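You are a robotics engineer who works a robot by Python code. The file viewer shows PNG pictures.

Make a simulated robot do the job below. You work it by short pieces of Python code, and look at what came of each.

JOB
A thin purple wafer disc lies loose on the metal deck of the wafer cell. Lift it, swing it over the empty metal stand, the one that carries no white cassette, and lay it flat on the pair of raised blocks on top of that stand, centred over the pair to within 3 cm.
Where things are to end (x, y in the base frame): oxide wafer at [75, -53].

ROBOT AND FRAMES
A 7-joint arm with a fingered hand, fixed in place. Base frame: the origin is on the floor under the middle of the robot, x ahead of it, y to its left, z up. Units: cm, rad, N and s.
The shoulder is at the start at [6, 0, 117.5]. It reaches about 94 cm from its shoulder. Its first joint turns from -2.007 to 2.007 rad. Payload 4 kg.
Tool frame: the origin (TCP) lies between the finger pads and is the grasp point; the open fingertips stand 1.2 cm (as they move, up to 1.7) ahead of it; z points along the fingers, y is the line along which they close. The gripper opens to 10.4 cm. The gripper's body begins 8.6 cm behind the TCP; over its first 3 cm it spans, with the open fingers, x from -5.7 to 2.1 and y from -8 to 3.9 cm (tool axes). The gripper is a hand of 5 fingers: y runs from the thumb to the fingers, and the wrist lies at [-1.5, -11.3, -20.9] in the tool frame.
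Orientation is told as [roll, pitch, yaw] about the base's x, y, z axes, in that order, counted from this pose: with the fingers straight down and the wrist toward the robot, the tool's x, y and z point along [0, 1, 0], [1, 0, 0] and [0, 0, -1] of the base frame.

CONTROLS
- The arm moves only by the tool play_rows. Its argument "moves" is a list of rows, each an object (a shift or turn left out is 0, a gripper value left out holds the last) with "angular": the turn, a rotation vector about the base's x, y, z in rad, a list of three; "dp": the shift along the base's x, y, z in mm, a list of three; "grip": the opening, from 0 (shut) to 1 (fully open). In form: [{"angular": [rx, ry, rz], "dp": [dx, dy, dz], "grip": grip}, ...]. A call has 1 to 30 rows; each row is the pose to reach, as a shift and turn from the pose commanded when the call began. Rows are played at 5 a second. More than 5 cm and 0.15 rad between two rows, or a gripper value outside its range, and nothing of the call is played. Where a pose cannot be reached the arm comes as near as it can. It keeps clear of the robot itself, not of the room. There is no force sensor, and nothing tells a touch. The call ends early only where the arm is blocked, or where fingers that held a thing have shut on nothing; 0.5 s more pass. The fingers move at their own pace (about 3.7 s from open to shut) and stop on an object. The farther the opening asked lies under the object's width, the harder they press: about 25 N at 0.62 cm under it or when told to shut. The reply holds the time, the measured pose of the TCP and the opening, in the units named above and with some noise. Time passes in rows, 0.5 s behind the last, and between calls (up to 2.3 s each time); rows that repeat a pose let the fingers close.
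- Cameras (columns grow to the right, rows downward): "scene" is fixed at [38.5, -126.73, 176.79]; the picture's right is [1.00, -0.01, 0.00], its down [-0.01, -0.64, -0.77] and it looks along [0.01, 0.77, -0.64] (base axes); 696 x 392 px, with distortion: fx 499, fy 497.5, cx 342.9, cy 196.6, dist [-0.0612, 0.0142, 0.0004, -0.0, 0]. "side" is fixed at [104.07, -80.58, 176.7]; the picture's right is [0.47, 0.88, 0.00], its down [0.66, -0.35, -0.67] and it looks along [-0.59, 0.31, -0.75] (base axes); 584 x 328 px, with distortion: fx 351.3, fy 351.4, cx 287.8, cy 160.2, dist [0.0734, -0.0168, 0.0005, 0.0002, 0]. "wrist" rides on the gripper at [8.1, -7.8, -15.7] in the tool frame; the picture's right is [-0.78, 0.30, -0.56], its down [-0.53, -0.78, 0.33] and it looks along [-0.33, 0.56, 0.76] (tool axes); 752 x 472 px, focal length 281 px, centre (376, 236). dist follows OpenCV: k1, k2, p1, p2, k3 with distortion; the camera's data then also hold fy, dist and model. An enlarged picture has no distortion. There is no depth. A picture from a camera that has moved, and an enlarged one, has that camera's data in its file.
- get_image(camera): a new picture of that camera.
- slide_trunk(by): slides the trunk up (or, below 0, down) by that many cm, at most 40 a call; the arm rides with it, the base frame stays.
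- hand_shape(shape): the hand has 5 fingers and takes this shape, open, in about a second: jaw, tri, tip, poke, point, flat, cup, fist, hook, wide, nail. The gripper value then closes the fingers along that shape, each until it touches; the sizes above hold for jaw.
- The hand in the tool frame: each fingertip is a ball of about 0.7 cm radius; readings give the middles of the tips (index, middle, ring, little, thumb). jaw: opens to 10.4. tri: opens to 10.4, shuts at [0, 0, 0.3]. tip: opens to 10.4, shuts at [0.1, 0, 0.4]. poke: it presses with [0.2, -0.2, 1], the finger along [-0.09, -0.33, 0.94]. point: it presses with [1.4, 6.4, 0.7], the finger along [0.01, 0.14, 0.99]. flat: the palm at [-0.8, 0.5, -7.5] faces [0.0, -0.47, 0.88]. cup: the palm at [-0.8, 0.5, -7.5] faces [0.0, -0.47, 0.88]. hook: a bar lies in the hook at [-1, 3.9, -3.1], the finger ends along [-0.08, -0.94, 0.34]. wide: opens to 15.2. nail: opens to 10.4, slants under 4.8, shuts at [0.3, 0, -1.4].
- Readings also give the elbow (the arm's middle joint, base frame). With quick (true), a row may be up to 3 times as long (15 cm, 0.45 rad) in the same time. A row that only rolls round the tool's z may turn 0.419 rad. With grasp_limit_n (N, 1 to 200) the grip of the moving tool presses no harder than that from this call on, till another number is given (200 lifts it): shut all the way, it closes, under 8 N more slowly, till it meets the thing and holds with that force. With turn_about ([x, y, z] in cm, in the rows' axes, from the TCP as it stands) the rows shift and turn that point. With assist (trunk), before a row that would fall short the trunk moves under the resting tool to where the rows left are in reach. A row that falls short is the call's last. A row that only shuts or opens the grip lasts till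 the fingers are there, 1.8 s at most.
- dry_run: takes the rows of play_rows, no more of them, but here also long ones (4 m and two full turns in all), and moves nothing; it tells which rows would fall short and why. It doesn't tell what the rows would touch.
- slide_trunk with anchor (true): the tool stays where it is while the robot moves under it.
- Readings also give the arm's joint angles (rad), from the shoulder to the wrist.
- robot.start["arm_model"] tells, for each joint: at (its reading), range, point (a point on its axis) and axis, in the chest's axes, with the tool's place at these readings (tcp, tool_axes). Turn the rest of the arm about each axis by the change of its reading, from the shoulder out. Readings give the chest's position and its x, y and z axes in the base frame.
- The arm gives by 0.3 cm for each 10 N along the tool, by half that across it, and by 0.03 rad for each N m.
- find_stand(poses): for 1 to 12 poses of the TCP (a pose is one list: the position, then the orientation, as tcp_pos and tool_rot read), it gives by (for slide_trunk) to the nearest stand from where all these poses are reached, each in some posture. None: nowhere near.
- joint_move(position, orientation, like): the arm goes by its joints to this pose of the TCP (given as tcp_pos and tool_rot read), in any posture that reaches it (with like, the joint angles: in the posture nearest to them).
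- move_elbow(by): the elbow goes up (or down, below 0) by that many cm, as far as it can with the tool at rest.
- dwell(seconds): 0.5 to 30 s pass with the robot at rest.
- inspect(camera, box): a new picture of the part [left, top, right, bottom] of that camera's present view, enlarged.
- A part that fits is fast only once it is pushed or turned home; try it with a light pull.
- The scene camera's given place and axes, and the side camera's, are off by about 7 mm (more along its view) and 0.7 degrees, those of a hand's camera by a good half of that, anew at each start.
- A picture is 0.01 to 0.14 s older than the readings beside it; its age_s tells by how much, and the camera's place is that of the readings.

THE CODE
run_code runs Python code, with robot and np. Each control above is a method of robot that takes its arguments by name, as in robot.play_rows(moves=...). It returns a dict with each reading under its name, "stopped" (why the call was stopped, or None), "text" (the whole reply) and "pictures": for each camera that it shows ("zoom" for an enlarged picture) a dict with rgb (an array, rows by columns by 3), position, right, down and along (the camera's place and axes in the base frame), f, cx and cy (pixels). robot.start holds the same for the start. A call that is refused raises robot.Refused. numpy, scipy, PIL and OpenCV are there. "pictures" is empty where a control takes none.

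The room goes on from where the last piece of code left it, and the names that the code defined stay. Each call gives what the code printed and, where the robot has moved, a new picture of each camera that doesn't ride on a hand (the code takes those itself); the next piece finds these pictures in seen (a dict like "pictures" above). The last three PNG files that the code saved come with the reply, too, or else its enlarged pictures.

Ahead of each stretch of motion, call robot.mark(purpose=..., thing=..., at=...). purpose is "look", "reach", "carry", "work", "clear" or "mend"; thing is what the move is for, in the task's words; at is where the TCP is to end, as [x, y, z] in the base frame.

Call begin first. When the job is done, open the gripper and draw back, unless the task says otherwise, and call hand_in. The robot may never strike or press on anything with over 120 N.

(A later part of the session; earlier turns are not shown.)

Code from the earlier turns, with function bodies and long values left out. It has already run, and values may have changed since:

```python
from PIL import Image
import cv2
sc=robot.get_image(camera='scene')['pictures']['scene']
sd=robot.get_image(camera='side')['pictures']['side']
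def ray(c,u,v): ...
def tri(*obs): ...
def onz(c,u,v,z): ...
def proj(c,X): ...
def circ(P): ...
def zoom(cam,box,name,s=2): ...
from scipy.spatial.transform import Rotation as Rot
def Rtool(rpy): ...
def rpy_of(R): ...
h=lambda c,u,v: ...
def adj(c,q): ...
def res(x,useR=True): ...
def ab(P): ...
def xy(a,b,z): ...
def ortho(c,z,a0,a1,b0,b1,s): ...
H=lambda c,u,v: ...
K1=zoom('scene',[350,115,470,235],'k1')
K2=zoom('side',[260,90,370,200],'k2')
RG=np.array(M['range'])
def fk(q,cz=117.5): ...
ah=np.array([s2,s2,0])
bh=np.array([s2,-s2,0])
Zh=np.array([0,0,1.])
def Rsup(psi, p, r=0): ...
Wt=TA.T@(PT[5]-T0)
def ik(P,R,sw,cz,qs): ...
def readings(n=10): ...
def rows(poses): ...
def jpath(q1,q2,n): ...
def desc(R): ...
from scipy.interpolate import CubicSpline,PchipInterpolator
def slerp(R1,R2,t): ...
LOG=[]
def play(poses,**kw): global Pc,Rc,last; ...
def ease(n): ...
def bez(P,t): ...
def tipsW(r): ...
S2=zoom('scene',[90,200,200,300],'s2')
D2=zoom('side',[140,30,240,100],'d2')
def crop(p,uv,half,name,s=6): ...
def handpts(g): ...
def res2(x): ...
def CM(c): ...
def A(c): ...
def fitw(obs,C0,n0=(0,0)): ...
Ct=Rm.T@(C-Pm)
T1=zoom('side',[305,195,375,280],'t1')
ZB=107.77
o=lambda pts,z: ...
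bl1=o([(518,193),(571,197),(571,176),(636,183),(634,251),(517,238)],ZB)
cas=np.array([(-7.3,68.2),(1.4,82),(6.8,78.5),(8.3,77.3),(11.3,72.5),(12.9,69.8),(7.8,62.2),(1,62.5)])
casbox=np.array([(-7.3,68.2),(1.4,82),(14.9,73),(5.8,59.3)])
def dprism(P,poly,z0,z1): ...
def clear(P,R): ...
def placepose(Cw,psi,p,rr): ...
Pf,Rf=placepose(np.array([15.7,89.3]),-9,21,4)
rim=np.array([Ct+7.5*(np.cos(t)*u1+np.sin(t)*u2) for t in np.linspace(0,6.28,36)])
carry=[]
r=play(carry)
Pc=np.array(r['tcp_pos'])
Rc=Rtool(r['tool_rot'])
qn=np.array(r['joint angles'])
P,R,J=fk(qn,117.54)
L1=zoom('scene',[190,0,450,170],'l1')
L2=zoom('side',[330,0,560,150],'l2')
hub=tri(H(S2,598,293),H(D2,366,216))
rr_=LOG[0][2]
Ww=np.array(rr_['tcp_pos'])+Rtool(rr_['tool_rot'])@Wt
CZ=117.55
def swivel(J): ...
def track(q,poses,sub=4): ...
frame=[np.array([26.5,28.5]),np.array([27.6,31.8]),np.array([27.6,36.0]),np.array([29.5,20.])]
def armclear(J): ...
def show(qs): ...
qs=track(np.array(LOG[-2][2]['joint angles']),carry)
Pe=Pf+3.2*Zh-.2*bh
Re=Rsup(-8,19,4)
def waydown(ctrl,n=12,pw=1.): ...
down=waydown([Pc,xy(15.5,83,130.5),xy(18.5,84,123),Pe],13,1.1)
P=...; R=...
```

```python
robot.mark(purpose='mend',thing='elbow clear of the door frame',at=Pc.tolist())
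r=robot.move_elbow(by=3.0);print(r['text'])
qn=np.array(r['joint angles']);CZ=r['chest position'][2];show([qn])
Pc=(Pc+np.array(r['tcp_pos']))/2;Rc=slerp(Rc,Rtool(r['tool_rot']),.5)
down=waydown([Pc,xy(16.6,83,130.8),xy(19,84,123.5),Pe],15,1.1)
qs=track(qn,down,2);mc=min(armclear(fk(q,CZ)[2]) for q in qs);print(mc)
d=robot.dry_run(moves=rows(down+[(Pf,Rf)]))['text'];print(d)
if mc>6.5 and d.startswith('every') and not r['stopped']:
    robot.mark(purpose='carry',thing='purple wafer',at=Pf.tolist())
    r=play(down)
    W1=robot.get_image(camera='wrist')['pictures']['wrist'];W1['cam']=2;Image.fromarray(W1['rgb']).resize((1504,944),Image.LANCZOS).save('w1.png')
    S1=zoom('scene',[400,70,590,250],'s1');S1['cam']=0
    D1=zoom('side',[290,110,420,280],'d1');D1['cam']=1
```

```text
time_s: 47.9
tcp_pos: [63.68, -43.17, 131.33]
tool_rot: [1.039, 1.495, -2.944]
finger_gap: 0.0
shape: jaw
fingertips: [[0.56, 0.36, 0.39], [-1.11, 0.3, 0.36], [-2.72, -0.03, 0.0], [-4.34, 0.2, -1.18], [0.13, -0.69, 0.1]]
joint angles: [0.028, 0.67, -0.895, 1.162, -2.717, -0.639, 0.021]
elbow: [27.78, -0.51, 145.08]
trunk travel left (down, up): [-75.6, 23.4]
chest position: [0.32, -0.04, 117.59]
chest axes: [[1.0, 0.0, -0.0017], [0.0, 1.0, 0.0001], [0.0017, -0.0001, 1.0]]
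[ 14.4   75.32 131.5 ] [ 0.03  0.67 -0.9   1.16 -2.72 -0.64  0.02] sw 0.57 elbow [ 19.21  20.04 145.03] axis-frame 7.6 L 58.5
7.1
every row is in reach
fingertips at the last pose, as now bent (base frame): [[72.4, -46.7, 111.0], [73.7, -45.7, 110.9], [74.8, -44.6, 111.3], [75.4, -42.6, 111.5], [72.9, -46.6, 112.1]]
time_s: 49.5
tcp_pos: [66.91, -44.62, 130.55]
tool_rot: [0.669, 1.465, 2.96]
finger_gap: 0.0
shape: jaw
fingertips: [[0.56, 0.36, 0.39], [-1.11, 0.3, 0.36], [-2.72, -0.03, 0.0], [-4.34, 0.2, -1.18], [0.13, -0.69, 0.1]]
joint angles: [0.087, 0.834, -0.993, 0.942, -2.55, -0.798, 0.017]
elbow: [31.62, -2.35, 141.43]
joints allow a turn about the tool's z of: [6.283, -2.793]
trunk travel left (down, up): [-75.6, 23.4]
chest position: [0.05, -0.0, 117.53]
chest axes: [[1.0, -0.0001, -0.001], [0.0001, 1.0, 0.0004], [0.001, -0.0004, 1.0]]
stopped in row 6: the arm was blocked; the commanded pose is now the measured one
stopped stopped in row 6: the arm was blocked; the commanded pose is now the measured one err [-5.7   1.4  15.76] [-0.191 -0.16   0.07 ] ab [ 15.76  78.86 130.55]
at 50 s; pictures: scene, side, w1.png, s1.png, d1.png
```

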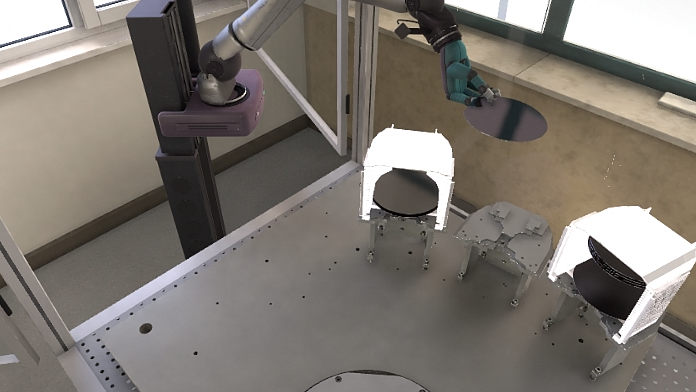

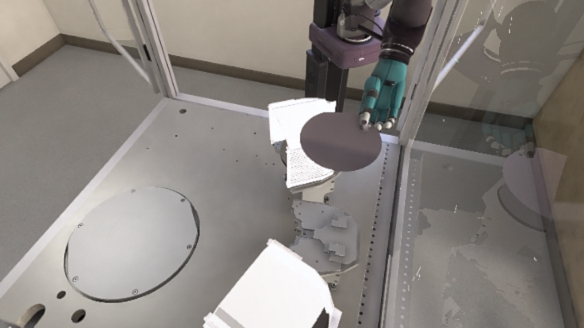

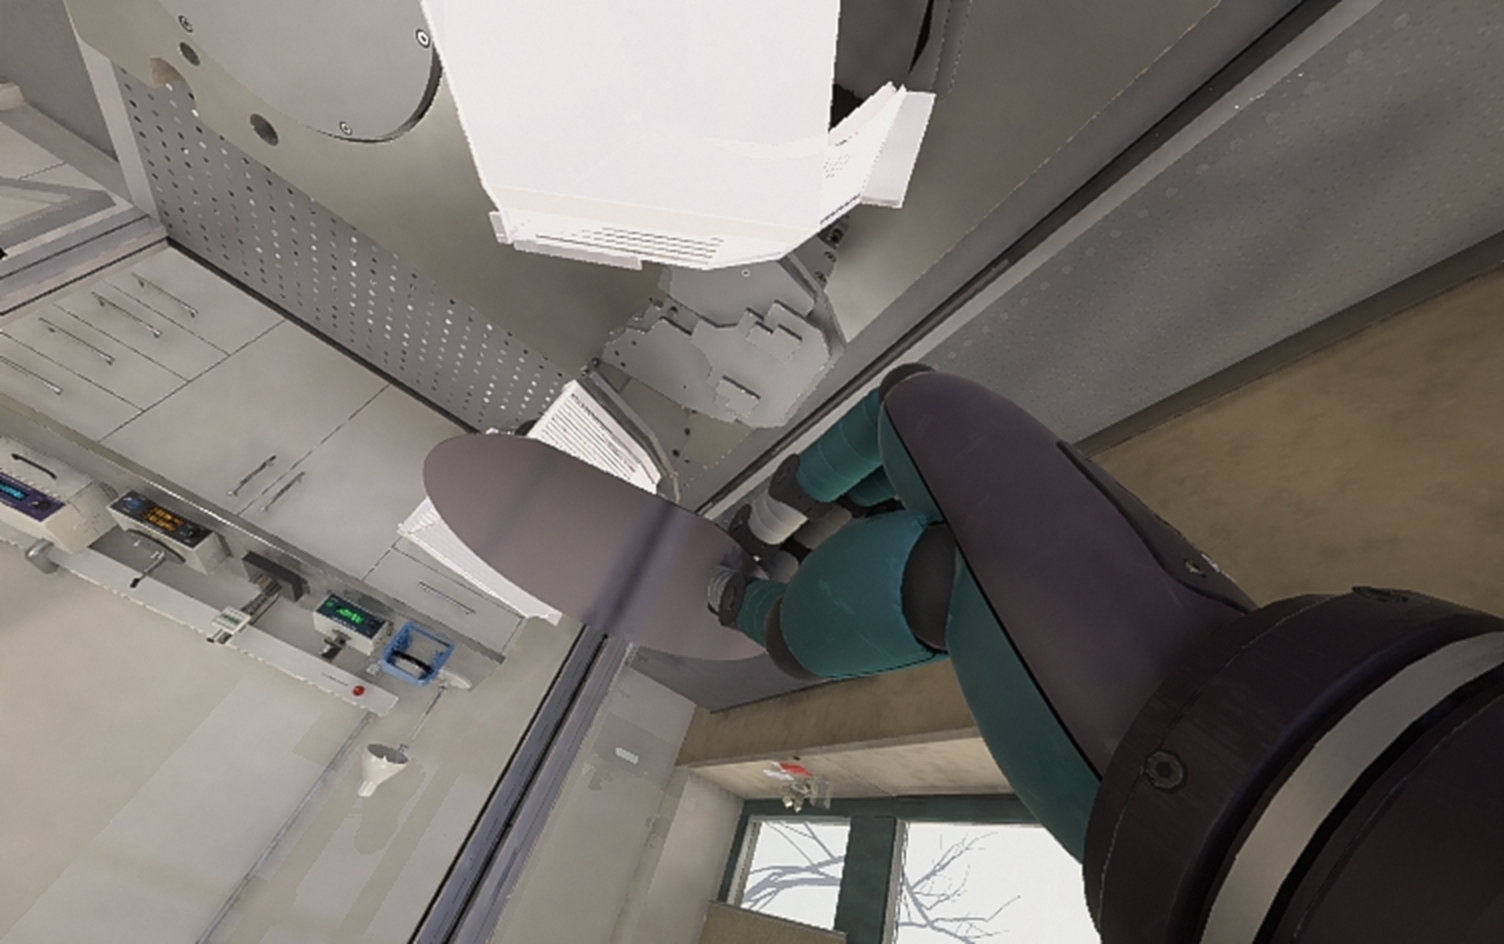

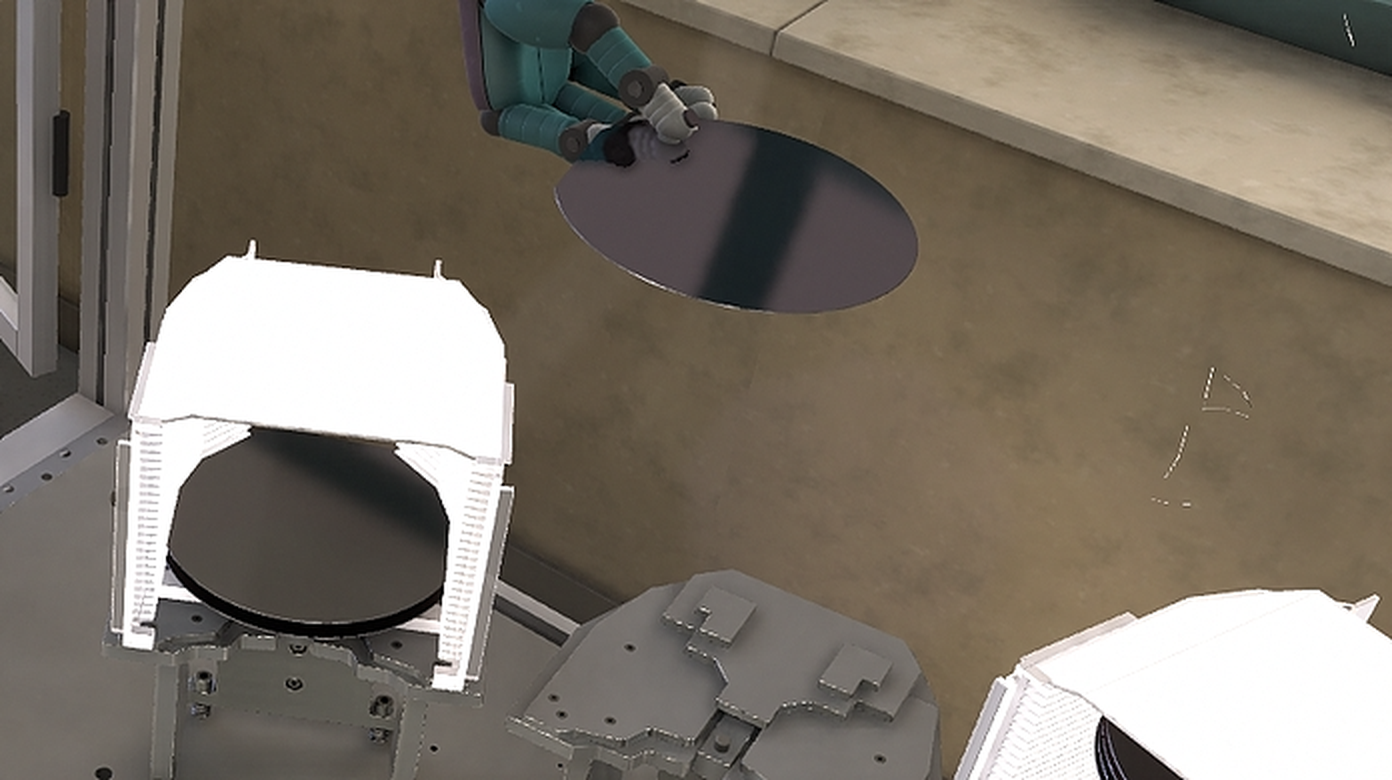

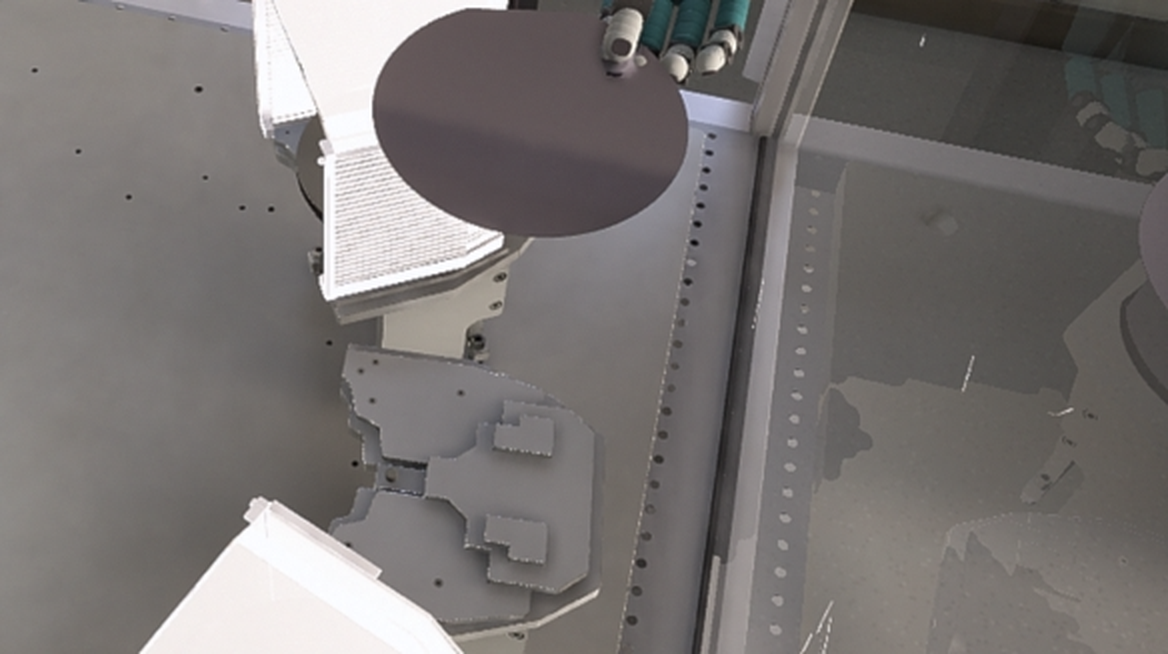

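```python
Pc=np.array(r['tcp_pos']);Rc=Rtool(r['tool_rot']);print(desc(Rc));CZ=117.55
qn=np.array(r['joint angles']);show([np.array(LOG[-2][2]['joint angles']),qn])
for P,R in down[:7]: print(ab(P),desc(R))
print('door rail',[ab(onz(A(L1),u/2,v/2,86.3)) for u,v in((792,716),(600,480),(400,232))],ab(onz(A(sc),252,46,86.3)))
print('stile edges',[ab(onz(A(L1),u/2,v/2,86.3)) for u,v in((792,716),(817,712))],'post',[ab(onz(A(L1),u/2,v/2,86.2)) for u,v in((840,733),(890,760))])
import os;fs=sorted(os.listdir('.'));print(fs)
for P,R,rr_ in LOG[-2:]: print(rr_['text'])
```

```text
[-3.9  4.8  3.8]
[ 14.36  75.39 131.41] [-0.07  0.79 -1.18  1.16 -2.37 -0.72 -0.15] sw 0.82 elbow [ 23.11  20.52 142.16] axis-frame 4.6 L 58.6
[ 15.6   78.7  130.57] [ 0.09  0.83 -0.99  0.94 -2.55 -0.8   0.02] sw 0.75 elbow [ 20.94  24.1  141.07] axis-frame 5.8 L 62.4
[ 14.54  75.76 131.37] [-3.3  2.4  3.7]
[ 14.77  76.53 131.26] [-3.4  2.8  3.7]
[ 15.13  77.62 131.  ] [-3.6  3.6  3.7]
[ 15.59  78.86 130.49] [-3.9  4.7  3.7]
[ 16.12  80.11 129.67] [-4.3  6.   3.6]
[ 16.69  81.23 128.51] [-4.7  7.5  3.6]
[ 17.25  82.16 127.  ] [-5.2  9.2  3.6]
door rail [array([26.61, 28.48, 86.3 ]), array([38.68, -5.13, 86.3 ]), array([ 56.42, -54.08,  86.3 ])] [ 58.1  -57.89  86.3 ]
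stile edges [array([26.61, 28.48, 86.3 ]), array([28.17, 29.37, 86.3 ])] post [array([27.62, 32.11, 86.2 ]), array([27.77, 36.63, 86.2 ])]
['.link', '.mark', '.new', '.shown', 'a.png', 'b.png', 'c1.png', 'c2.png', 'd1.png', 'd2.png', 'e1.png', 'e2.png', 'e3.png', 'f1.png', 'f2.png', 'f3.png', 'g1.png', 'g2.png', 'k1.png', 'k2.png', 'k3.png', 'l1.png', 'l2.png', 'now.json', 'o1.png', 'pics', 'printed.txt', 's1.png', 's2.png', 'sd.png', 't1.png', 't2.png', 'w0.png', 'w1.png', 'w2.png', 'z4.png']
time_s: 46.8
tcp_pos: [63.5, -43.13, 131.46]
tool_rot: [1.016, 1.496, -2.965]
finger_gap: 0.0
shape: jaw
fingertips: [[0.46, 0.39, 0.41], [-1.11, 0.3, 0.36], [-2.72, -0.03, 0.0], [-4.34, 0.2, -1.18], [-0.04, -0.73, 0.17]]
joint angles: [-0.073, 0.791, -1.182, 1.157, -2.368, -0.721, -0.154]
elbow: [31.05, 1.73, 142.18]
joints allow a turn about the tool's z of: [6.283, -2.618]
trunk travel left (down, up): [-75.6, 23.4]
chest position: [-0.06, -0.12, 117.54]
chest axes: [[1.0, -0.0001, -0.0003], [0.0001, 1.0, 0.0003], [0.0003, -0.0003, 1.0]]
stopped in row 24: the arm was blocked; the commanded pose is now the measured one
time_s: 49.5
tcp_pos: [66.91, -44.62, 130.55]
tool_rot: [0.669, 1.465, 2.96]
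finger_gap: 0.0
shape: jaw
fingertips: [[0.56, 0.36, 0.39], [-1.11, 0.3, 0.36], [-2.72, -0.03, 0.0], [-4.34, 0.2, -1.18], [0.13, -0.69, 0.1]]
joint angles: [0.087, 0.834, -0.993, 0.942, -2.55, -0.798, 0.017]
elbow: [31.62, -2.35, 141.43]
joints allow a turn about the tool's z of: [6.283, -2.793]
trunk travel left (down, up): [-75.6, 23.4]
chest position: [0.05, -0.0, 117.53]
chest axes: [[1.0, -0.0001, -0.001], [0.0001, 1.0, 0.0004], [0.001, -0.0004, 1.0]]
stopped in row 6: the arm was blocked; the commanded pose is now the measured one
at 50 s; pictures: none, as the robot has not moved
```

```python
C,n=fitw([(S1,((555,190),(590,248),(690,297),(810,313),(890,291),(918,245),(880,180),(800,135),(725,120))),(D1,((373,108),(400,45),(466,9),(410,187),(480,227),(545,237),(630,212),(689,125),(675,80))),(W1,((423,470),(445,440),(480,433),(530,437),(440,518),(500,575),(560,612),(640,646),(720,660),(705,517)))],Pc+Rc@Ct)
Ct=Rc.T@(C-Pc);nt=Rc.T@n;print(Ct,nt)
u1=np.cross(nt,[0,0,1]);u1/=np.linalg.norm(u1);u2=np.cross(nt,u1);rim=np.array([Ct+7.5*(np.cos(t)*u1+np.sin(t)*u2) for t in np.linspace(0,6.28,36)])
Pf,Rf=placepose(np.array([15.7,89.4]),-8.5,22,4)
wall=np.array([(58.1,-57.9),(26.6,28.5),(28.2,29.4),(27.6,31.8),(27.6,36.6),(29.6,36.7),(29.6,160),(70,160)])
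def dwall(p): return -cv2.pointPolygonTest(wall.astype(np.float32),(float(p[0]),float(p[1])),True)
Sh=np.array([6.05,0,CZ])
def elbow(P,R,sw):
    W=P+R@Wt;d=W-Sh;L=np.linalg.norm(d);u=d/L;up=Zh-u*u[2];up/=np.linalg.norm(up);lf=np.cross(up,u)
    E=Sh+d/2+np.sqrt(max(0,35**2-L*L/4))*(np.cos(sw)*up+np.sin(sw)*lf)
    return round(dwall(ab(E)),1),round(min(dwall(ab(E+(W-E)*t)) for t in np.linspace(0,.6,20)),1)
from scipy.optimize import brentq
def pfor(P,psi,L): return brentq(lambda p:np.linalg.norm(P+Rsup(psi,p,4)@Wt-Sh)-L,0,35)
K=[np.r_[ab(Pc),desc(Rc)[:2]],[14.6,80,130.6,6,7.5],[14.6,82.6,130.4,9,12.5]]
for a_,b_,z_,psi in ((16.3,83.8,129,5),(18.2,84.1,125.5,-1),(18.8,84.2,120.5,-6),(*ab(Pf)[:2],Pf[2]+2.8,-8)):
    K.append([a_,b_,z_,psi,pfor(xy(a_,b_,z_),psi,69.25)])
K=np.array(K,float);print(K.round(1))
sp=PchipInterpolator([0,2.2,5,8,11,14.5,19],K)
down=[(xy(*k[:3]),Rsup(k[3],k[4],4)) for k in sp(np.r_[.7,np.arange(2,18),17.9,18.6,19])]
qs=track(qn,down,2)
for (P,R),q in zip(down,qs):
    pp=np.r_[rim,handpts(0)[:-1]]@R.T+P;sw=swivel(fk(q,CZ)[2])
    print(ab(P),desc(R),'L',np.linalg.norm(P+R@Wt-Sh).round(1),'j5',q[4].round(2),'sw',sw.round(2),elbow(P,R,sw),'worst',elbow(P,R,1.3),clear(P,R),round(min(dprism(ab(q),cas,100,122.5) for q in pp),1))
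print(elbow(Pf,Rf,1.0),elbow(Pf,Rf,1.5))
print(robot.dry_run(moves=rows(down+[(Pf,Rf)]))['text'])
```

```text
centre [ 68.17 -50.87 130.45] [ 12.23  84.17 130.45] normal ab [0.01 0.04 1.  ] tilt 2.7 cost 14.1
[ 3.18039899 -0.14845986  5.52746241] [ 0.04889297 -0.99801717 -0.03963838]
22 -8.5 4 tcp [ 19.61  84.66 111.53] n [-0.03  0.34  0.94] clear [2.4 2.1 1.6] idx open [ 18.89  82.86 106.44] 1.5 reach 69.7
[[ 15.8  78.9 130.6  -3.9   4.8]
 [ 14.6  80.  130.6   6.    7.5]
 [ 14.6  82.6 130.4   9.   12.5]
 [ 16.3  83.8 129.    5.   15.2]
 [ 18.2  84.1 125.5  -1.   15.5]
 [ 18.8  84.2 120.5  -6.   17.5]
 [ 19.6  84.7 114.3  -8.   19.2]]
[ 15.24  79.14 130.58] [0.2 5.5 4. ] L 62.4 j5 -2.52 sw 0.69 (8.0, 7.3) worst (1.9, 1.8) [6.8 6.6 8.2] 5.1
[ 14.61  79.87 130.6 ] [5.6 7.2 4. ] L 63.1 j5 -2.47 sw 0.63 (9.6, 9.3) worst (3.0, 3.0) [ 6.9  6.9 10.6] 5.4
[ 14.6   80.69 130.58] [7.3 8.9 4. ] L 64.3 j5 -2.46 sw 0.63 (10.1, 10.1) worst (4.4, 4.4) [ 7.2  7.1 11. ] 5.6
[ 14.6   81.76 130.51] [ 8.5 10.9  4. ] L 65.9 j5 -2.45 sw 0.65 (11.0, 11.0) worst (6.8, 6.8) [ 7.5  7.3 11.3] 5.9
[ 14.6  82.6 130.4] [ 9.  12.5  4. ] L 67.2 j5 -2.44 sw 0.68 (12.1, 12.1) worst (9.0, 9.0) [ 7.7  7.4 11.3] 6.0
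[ 14.91  83.13 130.13] [ 8.3 13.7  4. ] L 68.1 j5 -2.44 sw 0.7 (12.8, 12.8) worst (10.5, 10.5) [ 7.7  7.4 10.8] 6.0
[ 15.59  83.54 129.63] [ 6.7 14.7  4. ] L 68.8 j5 -2.45 sw 0.74 (13.3, 13.3) worst (11.7, 11.7) [7.7 7.1 9.8] 5.9
[ 16.3  83.8 129. ] [ 5.  15.2  4. ] L 69.3 j5 -2.46 sw 0.77 (13.6, 13.4) worst (12.2, 12.1) [7.6 6.7 8.6] 5.7
[ 17.    83.94 128.08] [ 3.1 15.3  4. ] L 69.3 j5 -2.48 sw 0.79 (13.2, 12.8) worst (11.9, 11.6) [7.3 6.1 7.3] 5.4
[ 17.72  84.04 126.83] [ 0.9 15.4  4. ] L 69.3 j5 -2.49 sw 0.81 (12.5, 11.7) worst (11.2, 10.8) [7.  5.2 6. ] 5.3
[ 18.2  84.1 125.5] [-1.  15.5  4. ] L 69.2 j5 -2.51 sw 0.82 (11.8, 10.8) worst (10.4, 10.1) [6.7 4.4 4.9] 5.3
[ 18.42  84.13 124.14] [-2.7 15.9  4. ] L 69.2 j5 -2.52 sw 0.83 (11.3, 10.1) worst (10.0, 9.6) [6.5 3.7 4.2] 5.5
[ 18.58  84.16 122.68] [-4.3 16.5  4. ] L 69.2 j5 -2.52 sw 0.85 (11.0, 9.7) worst (9.7, 9.2) [6.4 3.3 3.6] 5.8
[ 18.72  84.18 121.21] [-5.6 17.2  4. ] L 69.3 j5 -2.53 sw 0.85 (10.8, 9.3) worst (9.6, 8.8) [6.4 3.2 3.1] 6.1
[ 18.89  84.23 119.8 ] [-6.3 17.7  4. ] L 69.2 j5 -2.53 sw 0.86 (10.5, 9.0) worst (9.3, 8.5) [6.7 3.4 2.7] 6.3
[ 19.07  84.3  118.41] [-7.  18.2  4. ] L 69.2 j5 -2.53 sw 0.86 (10.2, 8.6) worst (9.1, 8.2) [6.9 3.7 2.4] 6.4
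[ 19.24  84.4  117.04] [-7.5 18.6  4. ] L 69.2 j5 -2.53 sw 0.87 (10.1, 8.4) worst (8.9, 8.0) [6.9 3.9 2.1] 6.5
[ 19.41  84.51 115.81] [-7.8 18.9  4. ] L 69.2 j5 -2.53 sw 0.87 (10.0, 8.2) worst (8.9, 7.8) [5.8 4.2 1.8] 6.6
[ 19.54  84.6  114.86] [-8.  19.1  4. ] L 69.2 j5 -2.53 sw 0.87 (9.9, 8.1) worst (8.8, 7.7) [4.9 4.3 1.7] 6.8
[ 19.61  84.66 114.33] [-8.  19.2  4. ] L 69.2 j5 -2.53 sw 0.87 (9.9, 8.0) worst (8.8, 7.6) [4.4 4.3 1.6] 6.9
(10.9, 8.4) (10.3, 8.2)
every row is in reach
fingertips at the last pose, as now bent (base frame): [[73.3, -46.6, 110.9], [74.5, -45.6, 110.8], [75.7, -44.4, 111.2], [76.2, -42.5, 111.4], [73.8, -46.5, 112.0]]
at 50 s; pictures: scene, side
```

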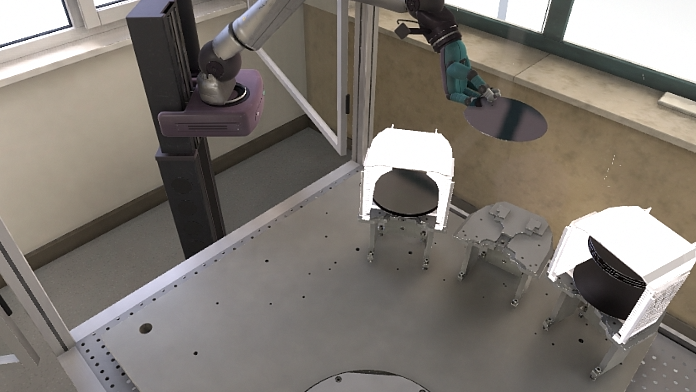

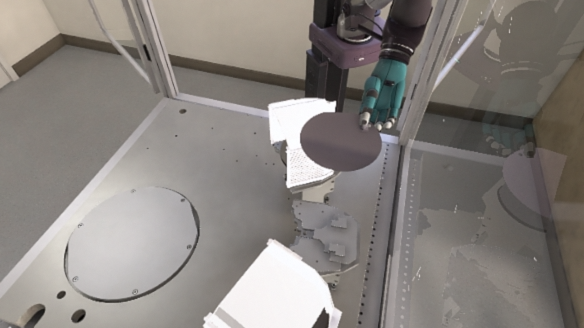

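```python
for a_ in ((-4,22,4),(-2,22.5,4),(0,23,4),(0,22,3),(2,23,3)): placepose(np.array([15.7,89.4]),*a_)
Pf,Rf=placepose(np.array([15.7,89.4]),-2,23,4)
K=[np.r_[ab(Pc),desc(Rc)[:2]],[14.6,80,130.6,6,7.5],[14.8,82.6,130.4,9,12.5]]
for a_,b_,z_,psi in ((16.5,83.8,129,6.5),(18.3,84.2,125.5,2),(18.9,84.3,120.5,-1),(*ab(Pf)[:2],Pf[2]+2.8,-2)):
    K.append([a_,b_,z_,psi,pfor(xy(a_,b_,z_),psi,69.1)])
K=np.array(K,float);print(K.round(1))
sp=PchipInterpolator([0,2.2,5,8,11,14.5,19],K)
down=[(xy(*k[:3]),Rsup(k[3],k[4],4)) for k in sp(np.r_[.7,np.arange(2,18),17.9,18.6,19])]
for (P,R) in down:
    pp=np.r_[rim,handpts(0)[:-1]]@R.T+P
    print(ab(P),desc(R),'L',np.linalg.norm(P+R@Wt-Sh).round(1),elbow(P,R,.85),'worst',elbow(P,R,1.3),clear(P,R),[round(min(dprism(ab(q),k,100,122.5) for q in pp),1) for k in(cas,casbox)])
print(robot.dry_run(moves=rows(down+[(Pf,Rf)]))['text'])
```

```text
22 -4 4 tcp [ 19.22  84.37 111.54] n [-0.    0.34  0.94] clear [2.1 2.1 3.1] idx open [ 18.37  82.63 106.45] 1.5 reach 68.8
22.5 -2 4 tcp [ 19.04  84.27 111.65] n [0.01 0.35 0.94] clear [2.3 2.3 3.8] idx open [ 18.13  82.51 106.57] 1.5 reach 68.6
23 0 4 tcp [ 18.86  84.17 111.75] n [0.02 0.35 0.94] clear [2.6 2.5 4.5] idx open [ 17.89  82.4  106.69] 1.4 reach 68.4
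22 0 3 tcp [ 18.87  84.16 111.59] n [0.   0.34 0.94] clear [2.1 2.1 4.7] idx open [ 17.99  82.47 106.49] 1.4 reach 68.0
23 2 3 tcp [ 18.68  84.08 111.8 ] n [0.02 0.35 0.94] clear [2.5 1.9 5.4] idx open [ 17.74  82.34 106.72] 1.4 reach 68.1
23 -2 4 tcp [ 19.04  84.28 111.75] n [0.01 0.35 0.94] clear [2.6 2.6 3.8] idx open [ 18.13  82.48 106.69] 1.5 reach 68.8
[[ 15.8  78.9 130.6  -3.9   4.8]
 [ 14.6  80.  130.6   6.    7.5]
 [ 14.8  82.6 130.4   9.   12.5]
 [ 16.5  83.8 129.    6.5  15. ]
 [ 18.3  84.2 125.5   2.   15.6]
 [ 18.9  84.3 120.5  -1.   18.5]
 [ 19.   84.3 114.5  -2.   22.5]]
[ 15.23  79.14 130.58] [0.2 5.5 4. ] L 62.4 (6.1, 5.6) worst (1.9, 1.8) [6.8 6.6 8.2] [np.float64(5.1), np.float64(5.1)]
[ 14.61  79.87 130.6 ] [5.6 7.2 4. ] L 63.1 (7.0, 6.9) worst (3.0, 3.0) [ 6.9  6.9 10.6] [np.float64(5.4), np.float64(5.4)]
[ 14.62  80.69 130.58] [7.3 8.9 4. ] L 64.3 (7.8, 7.8) worst (4.4, 4.4) [ 7.2  7.1 11. ] [np.float64(5.6), np.float64(5.6)]
[ 14.69  81.76 130.51] [ 8.5 10.9  4. ] L 66.0 (9.2, 9.2) worst (6.8, 6.8) [ 7.5  7.3 11.2] [np.float64(5.9), np.float64(5.9)]
[ 14.8  82.6 130.4] [ 9.  12.5  4. ] L 67.3 (10.8, 10.8) worst (8.9, 8.9) [ 7.7  7.4 11.1] [np.float64(6.0), np.float64(6.0)]
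[ 15.17  83.12 130.13] [ 8.6 13.6  4. ] L 68.1 (11.8, 11.8) worst (10.3, 10.3) [ 7.8  7.4 10.6] [np.float64(6.0), np.float64(5.9)]
[ 15.83  83.52 129.63] [ 7.6 14.4  4. ] L 68.7 (12.6, 12.6) worst (11.4, 11.4) [7.7 7.1 9.7] [np.float64(5.9), np.float64(5.6)]
[ 16.5  83.8 129. ] [ 6.5 15.   4. ] L 69.1 (13.0, 12.9) worst (11.9, 11.8) [7.6 6.7 8.8] [np.float64(5.7), np.float64(5.0)]
[ 17.17  83.98 128.08] [ 5.1 15.2  4. ] L 69.2 (12.9, 12.6) worst (11.7, 11.5) [7.3 6.  7.8] [np.float64(5.4), np.float64(4.3)]
[ 17.84  84.12 126.83] [ 3.4 15.4  4. ] L 69.2 (12.3, 11.9) worst (11.1, 10.8) [6.9 5.2 6.6] [np.float64(5.2), np.float64(3.3)]
[ 18.3  84.2 125.5] [ 2.  15.6  4. ] L 69.1 (11.7, 11.2) worst (10.4, 10.1) [6.6 4.4 5.7] [np.float64(5.1), np.float64(2.6)]
[ 18.55  84.24 124.14] [ 0.9 16.2  4. ] L 69.0 (11.3, 10.7) worst (9.9, 9.7) [6.3 3.7 5.1] [np.float64(5.2), np.float64(2.2)]
[ 18.74  84.28 122.67] [-0.  17.1  4. ] L 69.1 (11.1, 10.4) worst (9.8, 9.5) [6.1 3.2 4.7] [np.float64(5.5), np.float64(2.4)]
[ 18.86  84.3  121.2 ] [-0.8 18.1  4. ] L 69.1 (11.0, 10.1) worst (9.7, 9.4) [6.1 3.  4.3] [np.float64(5.7), np.float64(2.5)]
[ 18.93  84.3  119.81] [-1.2 19.   4. ] L 69.1 (10.9, 10.0) worst (9.5, 9.3) [6.2 3.  4.2] [np.float64(5.8), np.float64(2.6)]
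[ 18.97  84.3  118.46] [-1.5 19.8  4. ] L 69.1 (10.8, 9.9) worst (9.4, 9.2) [6.3 3.1 4. ] [np.float64(5.9), np.float64(2.6)]
[ 19.01  84.3  117.13] [-1.8 20.7  4. ] L 69.1 (10.7, 9.8) worst (9.4, 9.1) [6.3 3.2 3.9] [np.float64(5.9), np.float64(2.6)]
[ 19.03  84.29 115.95] [-1.9 21.5  4. ] L 69.1 (10.7, 9.7) worst (9.4, 9.2) [6.4 3.2 3.9] [np.float64(6.0), np.float64(2.7)]
[ 19.04  84.28 115.06] [-2.  22.1  4. ] L 69.1 (10.7, 9.7) worst (9.4, 9.2) [5.7 3.2 3.8] [np.float64(6.0), np.float64(2.7)]
[ 19.04  84.28 114.55] [-2.  22.5  4. ] L 69.1 (10.7, 9.7) worst (9.4, 9.2) [5.2 3.2 3.8] [np.float64(6.0), np.float64(2.7)]
every row is in reach
fingertips at the last pose, as now bent (base frame): [[72.6, -46.7, 111.1], [73.8, -45.6, 111.0], [74.8, -44.3, 111.5], [75.1, -42.4, 111.6], [73.2, -46.6, 112.2]]
at 50 s; pictures: scene, side
```

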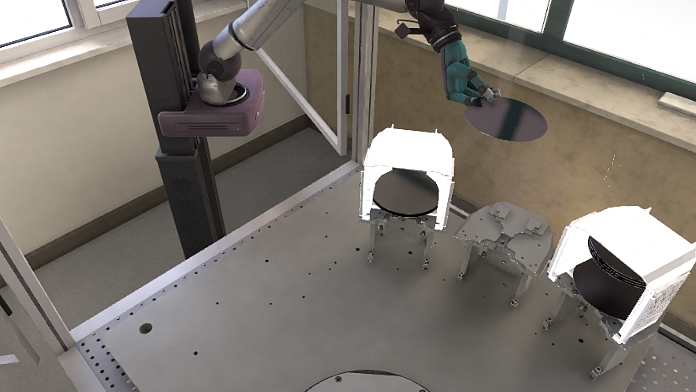

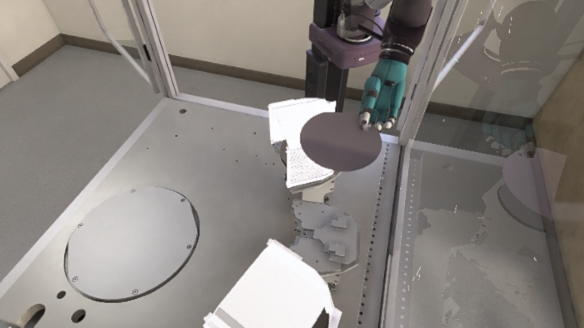

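```python
K[1]=[13.2,79.5,130.7,7,7];K[2]=[13.6,82.8,130.5,9,13]
sp=PchipInterpolator([0,2.2,5,8,11,14.5,19],K)
mk=lambda ts:[(xy(*k[:3]),Rsup(k[3],k[4],4)) for k in sp(ts)]
robot.mark(purpose='mend',thing='purple wafer (arm clear of the door frame)',at=xy(*K[3][:3]).tolist())
r=play(mk([.6,1.4,2.2,3,3.8,4.6,5.4,6.3,7.2,8]))
qn=np.array(r['joint angles']);show([qn]);print(dwall(ab(r['elbow'])))
if not r['stopped'] and dwall(ab(r['elbow']))>11.3:
    robot.mark(purpose='carry',thing='purple wafer',at=Pf.tolist())
    r=play(mk(np.r_[8.5,np.arange(9.2,18),18,18.6,19]))
    qn=np.array(r['joint angles']);show([qn]);print(dwall(ab(r['elbow'])))
W1=robot.get_image(camera='wrist')['pictures']['wrist'];W1['cam']=2;Image.fromarray(W1['rgb']).resize((1504,944),Image.LANCZOS).save('w1.png')
S1=zoom('scene',[400,70,590,250],'s1');S1['cam']=0
D1=zoom('side',[290,150,420,280],'d1');D1['cam']=1
```

```text
time_s: 52.4
tcp_pos: [70.89, -47.67, 128.79]
tool_rot: [0.256, 1.301, 2.732]
finger_gap: 0.0
shape: jaw
fingertips: [[0.56, 0.36, 0.39], [-1.11, 0.3, 0.36], [-2.72, -0.03, 0.0], [-4.34, 0.2, -1.18], [0.13, -0.69, 0.1]]
joint angles: [0.435, 1.035, -0.88, 0.367, -2.388, -1.183, -0.094]
elbow: [33.4, -12.63, 135.51]
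joints allow a turn about the tool's z of: [6.283, -4.712]
trunk travel left (down, up): [-75.6, 23.4]
chest position: [0.22, -0.03, 117.55]
chest axes: [[1.0, 0.0, -0.002], [0.0, 1.0, 0.0006], [0.002, -0.0006, 1.0]]
stopped None err [-0.03 -0.08 -0.21] [-0.    -0.    -0.003] ab [ 16.42  83.83 128.79]
[ 16.23  83.62 129.11] [ 0.44  1.03 -0.88  0.37 -2.39 -1.18 -0.09] sw 0.81 elbow [ 14.6   32.52 135.43] axis-frame 12.6 L 68.8
12.5797699860558
time_s: 55.7
tcp_pos: [72.94, -46.31, 114.28]
tool_rot: [0.172, 1.174, 2.504]
finger_gap: 0.0
shape: jaw
fingertips: [[0.84, 0.29, 0.4], [-1.11, 0.3, 0.36], [-2.78, -0.15, 0.03], [-4.34, 0.2, -1.18], [0.03, -0.75, 0.21]]
joint angles: [0.372, 1.237, -0.944, 0.365, -2.395, -1.157, 0.131]
elbow: [36.62, -12.21, 128.63]
joints allow a turn about the tool's z of: [6.283, -2.793]
trunk travel left (down, up): [-75.6, 23.4]
chest position: [0.24, -0.02, 117.55]
chest axes: [[1.0, 0.0, -0.0022], [0.0, 1.0, 0.0006], [0.0022, -0.0006, 1.0]]
stopped None err [-0.12 -0.18 -0.27] [-0.002  0.    -0.003] ab [ 18.83  84.32 114.28]
[ 18.8   84.1  114.52] [ 0.37  1.24 -0.94  0.36 -2.4  -1.16  0.13] sw 0.9 elbow [ 17.54  34.54 129.03] axis-frame 9.8 L 68.8
10.34000015258789
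at 56 s; pictures: scene, side, w1.png, s1.png, d1.png
```

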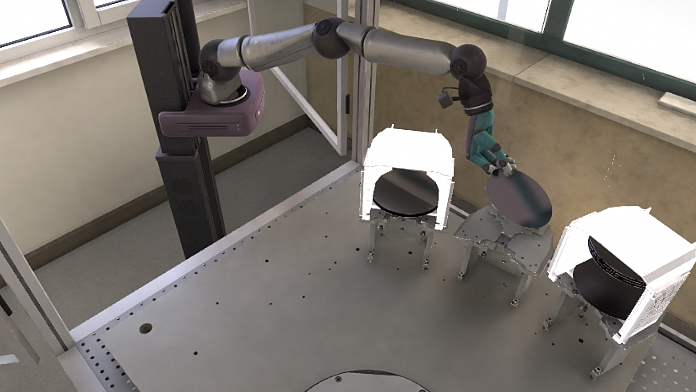

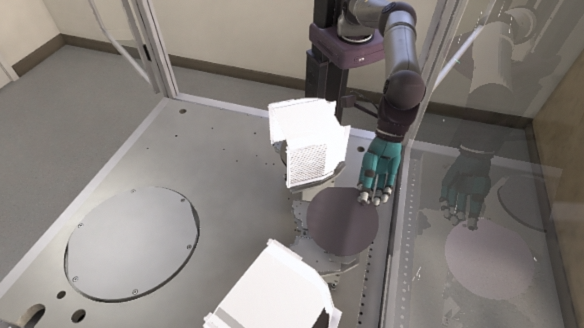

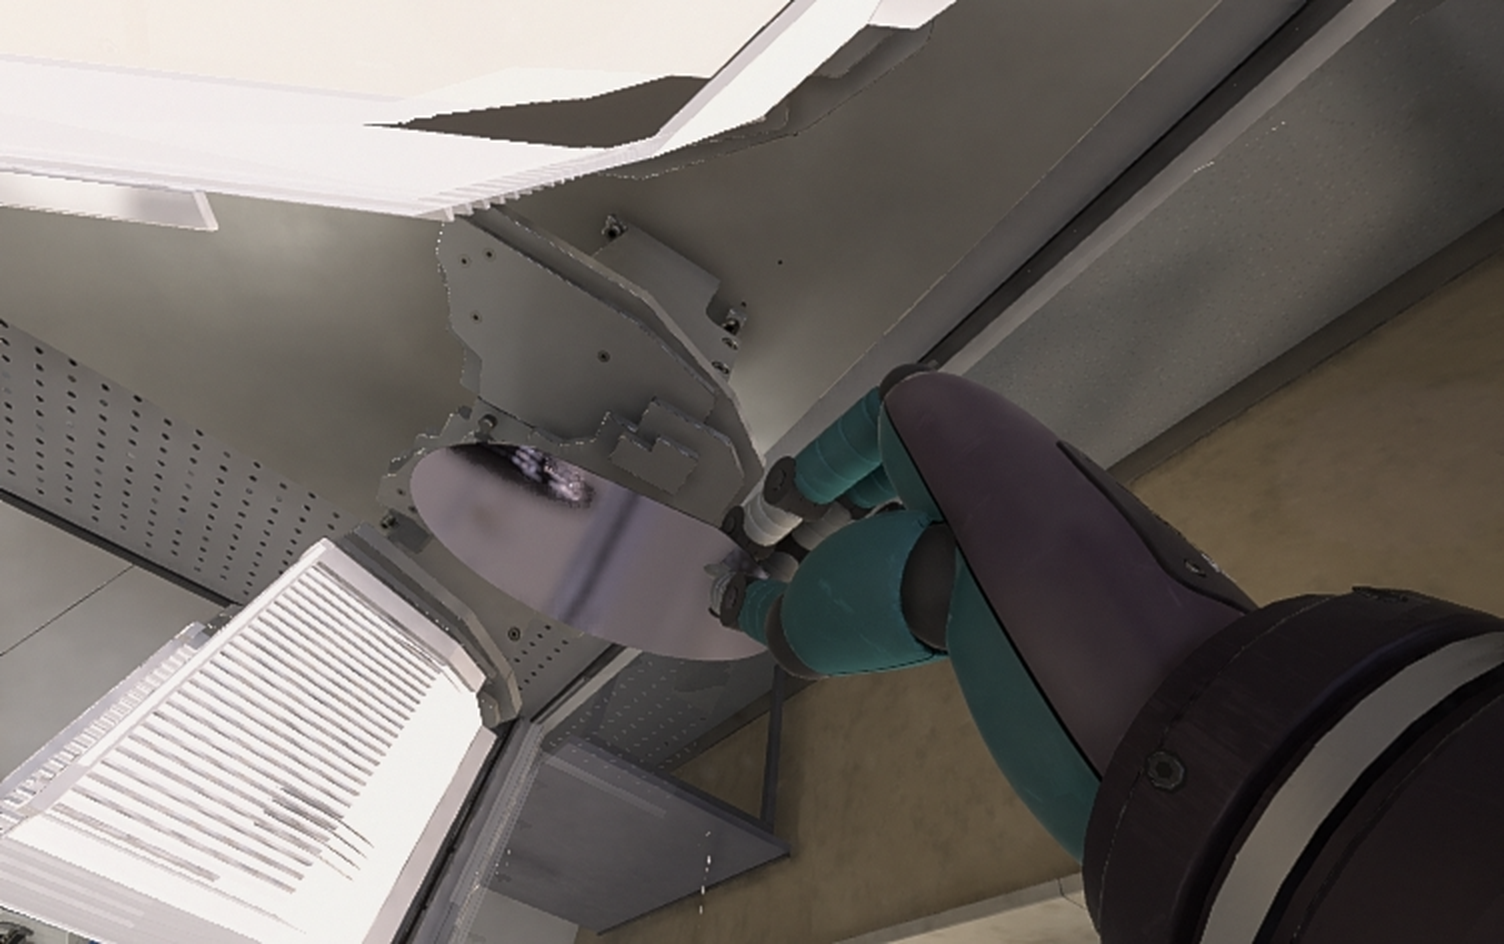

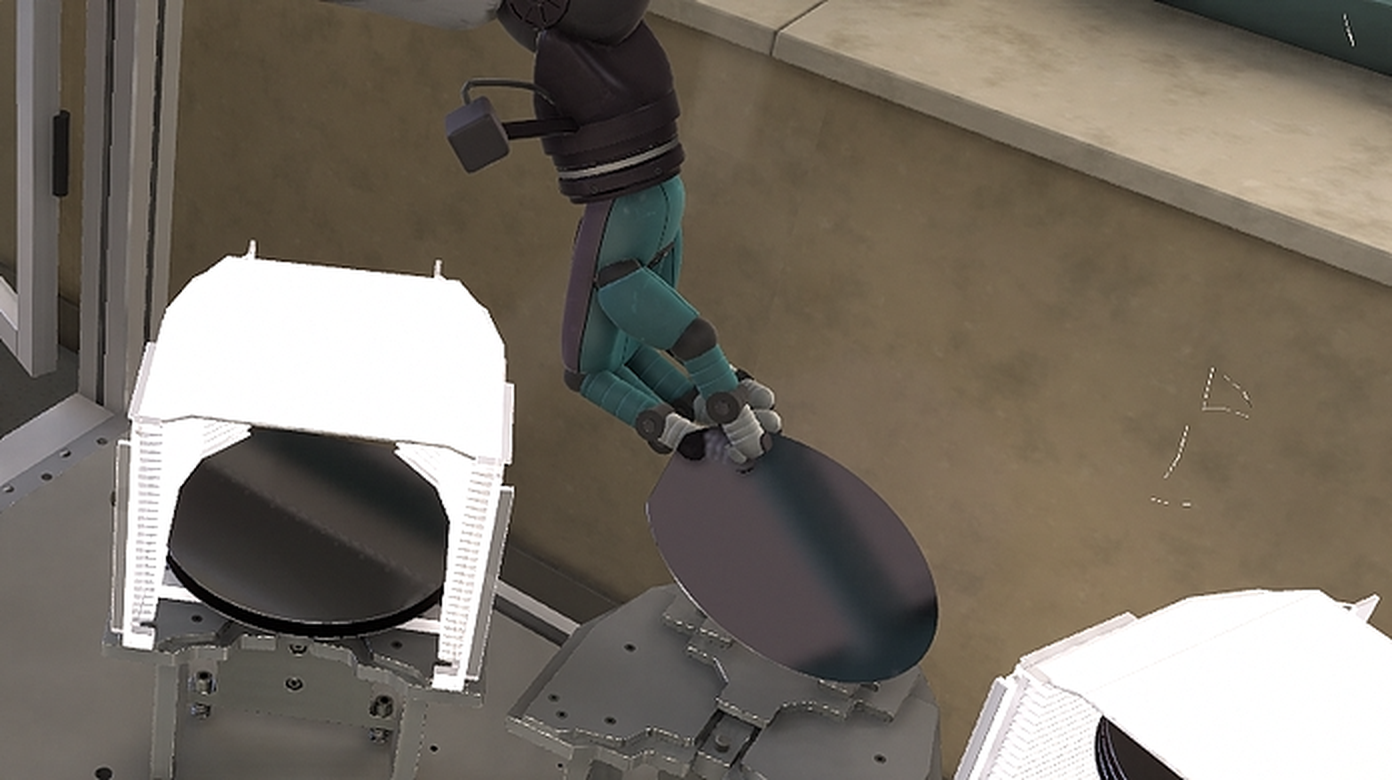

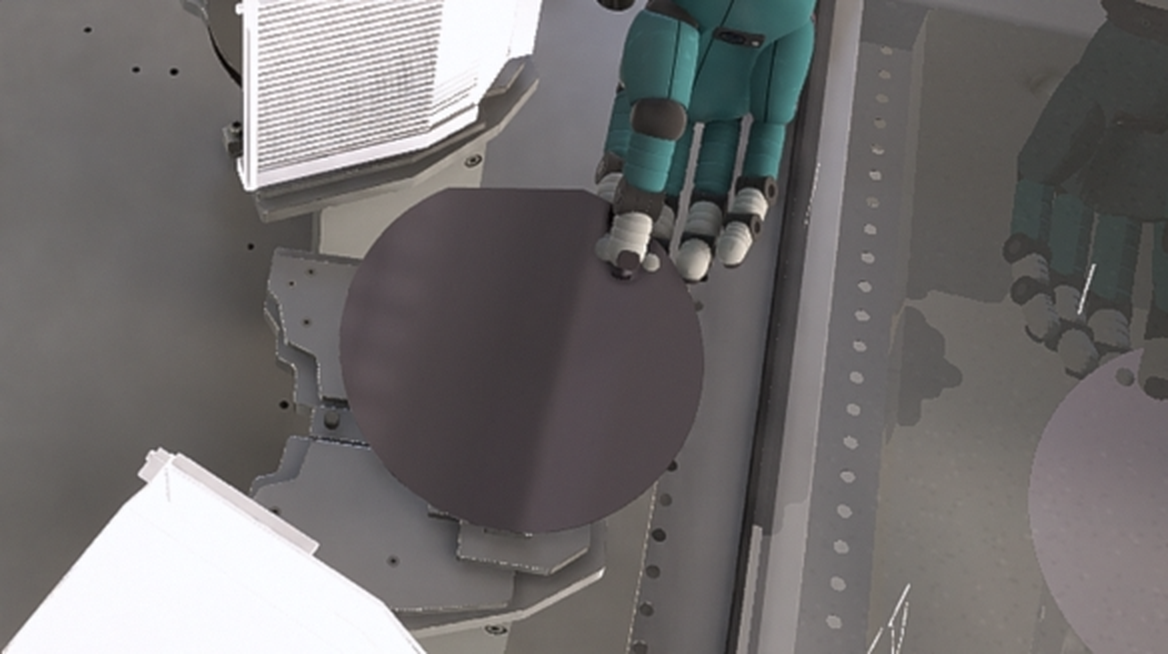

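```python
ob=[(S1,((646,505),(660,560),(700,612),(770,660),(850,682),(915,660),(939,600),(910,530),(850,472),(785,435))),(D1,((339,340),(365,255),(443,187),(585,190),(685,280),(704,365),(660,478),(530,533),(430,505),(368,440)))]
C,n=fitw(ob,Pc+Rc@Ct)
C2,n2=fitw(ob+[(W1,((410,488),(430,452),(475,443),(520,446),(430,530),(490,583),(560,622),(640,650),(720,660),(700,520)))],Pc+Rc@Ct)
T=tipsW(r);print('ring tip',ab(T[2]),ab(tri(H(S1,768,420),H(D1,694,260))[0]),'little',ab(T[3]),ab(tri(H(S1,762,394),H(D1,733,248))[0]),'thumb',ab(T[4]),ab(tri(H(S1,753,443),H(D1,627,252))[0]))
print('screw by wrist',ab(onz(A(W1),603/2,356/2,106.79)),'fixed',ab(onz(A(T1),450/2,130/2,106.79)))
print('block corner by wrist',ab(onz(A(W1),698/2,458/2,ZB)),bl1[3])
print('tips r',[round(np.linalg.norm(np.cross(t-C2,n2)),2) for t in T])
print('cam cube',ab(tri(H(S1,477,135),(A(sd),348.5,101))[0]),ab(W1['position']))
print(Rc.T@(C2-np.array(r['tcp_pos'])),Rc.T@n2)
```

```text
centre [ 74.3  -52.16 112.89] [ 15.66  89.42 112.89] normal ab [0.05 0.31 0.95] tilt 18.5 cost 9.3
centre [ 74.35 -52.24 112.92] [ 15.64  89.51 112.92] normal ab [0.05 0.33 0.94] tilt 19.2 cost 12.7
ring tip [ 21.61  84.44 114.22] [ 21.81  84.2  114.39] little [ 23.19  83.2  114.26] [ 23.31  83.04 114.48] thumb [ 18.84  84.8  114.89] [ 19.05  84.88 114.81]
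screw by wrist [ 10.88  85.02 106.79] fixed [ 10.88  84.95 106.79]
block corner by wrist [ 16.63  85.77 107.77] [16.58 85.78]
tips r [np.float64(5.53), np.float64(6.58), np.float64(7.95), np.float64(9.93), np.float64(6.01)]
cam cube [ 11.57  71.66 129.29] [ 11.82  72.66 127.97]
[ 3.05458346 -0.5520328   5.4199765 ] [ 0.00710513 -0.99805987 -0.06185475]
at 56 s; pictures: none, as the robot has not moved
```

```python
P0=Pc.copy();Pf=P0-3.3*Zh+.1*ah;Rf=Rc.copy()
robot.mark(purpose='carry',thing='purple wafer',at=Pf.tolist())
r=play([(P0+(Pf-P0)*t,Rf) for t in ease(7)])
if not r['stopped'] and abs(r['tcp_pos'][2]-Pf[2]+.25)<.25:
    r=play([(Pf,Rf,g) for g in (.13,.2,.27,.33)])
W2=zoom('wrist',[170,150,450,350],'w2');W2['cam']=2
S1=zoom('scene',[450,160,580,260],'s1');S1['cam']=0
D1=zoom('side',[290,170,420,280],'d1');D1['cam']=1
```

```text
time_s: 57.6
tcp_pos: [73.04, -46.21, 111.0]
tool_rot: [0.172, 1.174, 2.504]
finger_gap: 0.0
shape: jaw
fingertips: [[0.19, 0.26, 0.35], [-1.17, 0.3, 0.36], [-2.85, -0.19, -0.12], [-4.34, 0.2, -1.18], [0.03, -0.75, 0.21]]
joint angles: [0.337, 1.257, -0.944, 0.452, -2.381, -1.077, 0.106]
elbow: [37.34, -11.14, 128.48]
joints allow a turn about the tool's z of: [6.283, -2.618]
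trunk travel left (down, up): [-75.6, 23.4]
chest position: [0.24, -0.02, 117.55]
chest axes: [[1.0, 0.0, -0.0022], [0.0, 1.0, 0.0006], [0.0022, -0.0006, 1.0]]
stopped None err [-0.09 -0.15 -0.25] [-0.002  0.    -0.003] ab [ 18.97  84.32 111.  ]
time_s: 60.6
tcp_pos: [72.9, -46.24, 111.11]
tool_rot: [0.172, 1.174, 2.504]
finger_gap: 3.5
shape: jaw
fingertips: [[0.64, 2.51, 0.44], [-1.08, 2.44, 0.36], [-2.76, 2.5, 0.04], [-4.28, 2.75, -1.16], [0.05, -2.48, 0.35]]
joint angles: [0.333, 1.253, -0.942, 0.466, -2.379, -1.072, 0.099]
elbow: [37.34, -10.71, 128.54]
joints allow a turn about the tool's z of: [6.283, -2.618]
trunk travel left (down, up): [-75.6, 23.4]
chest position: [0.24, -0.01, 117.55]
chest axes: [[1.0, 0.0, -0.0022], [0.0, 1.0, 0.0005], [0.0022, -0.0005, 1.0]]
stopped None err [-0.23 -0.18 -0.14] [-0.002  0.    -0.003] ab [ 18.85  84.24 111.11]
at 61 s; pictures: scene, side, w2.png, s1.png, d1.png
```

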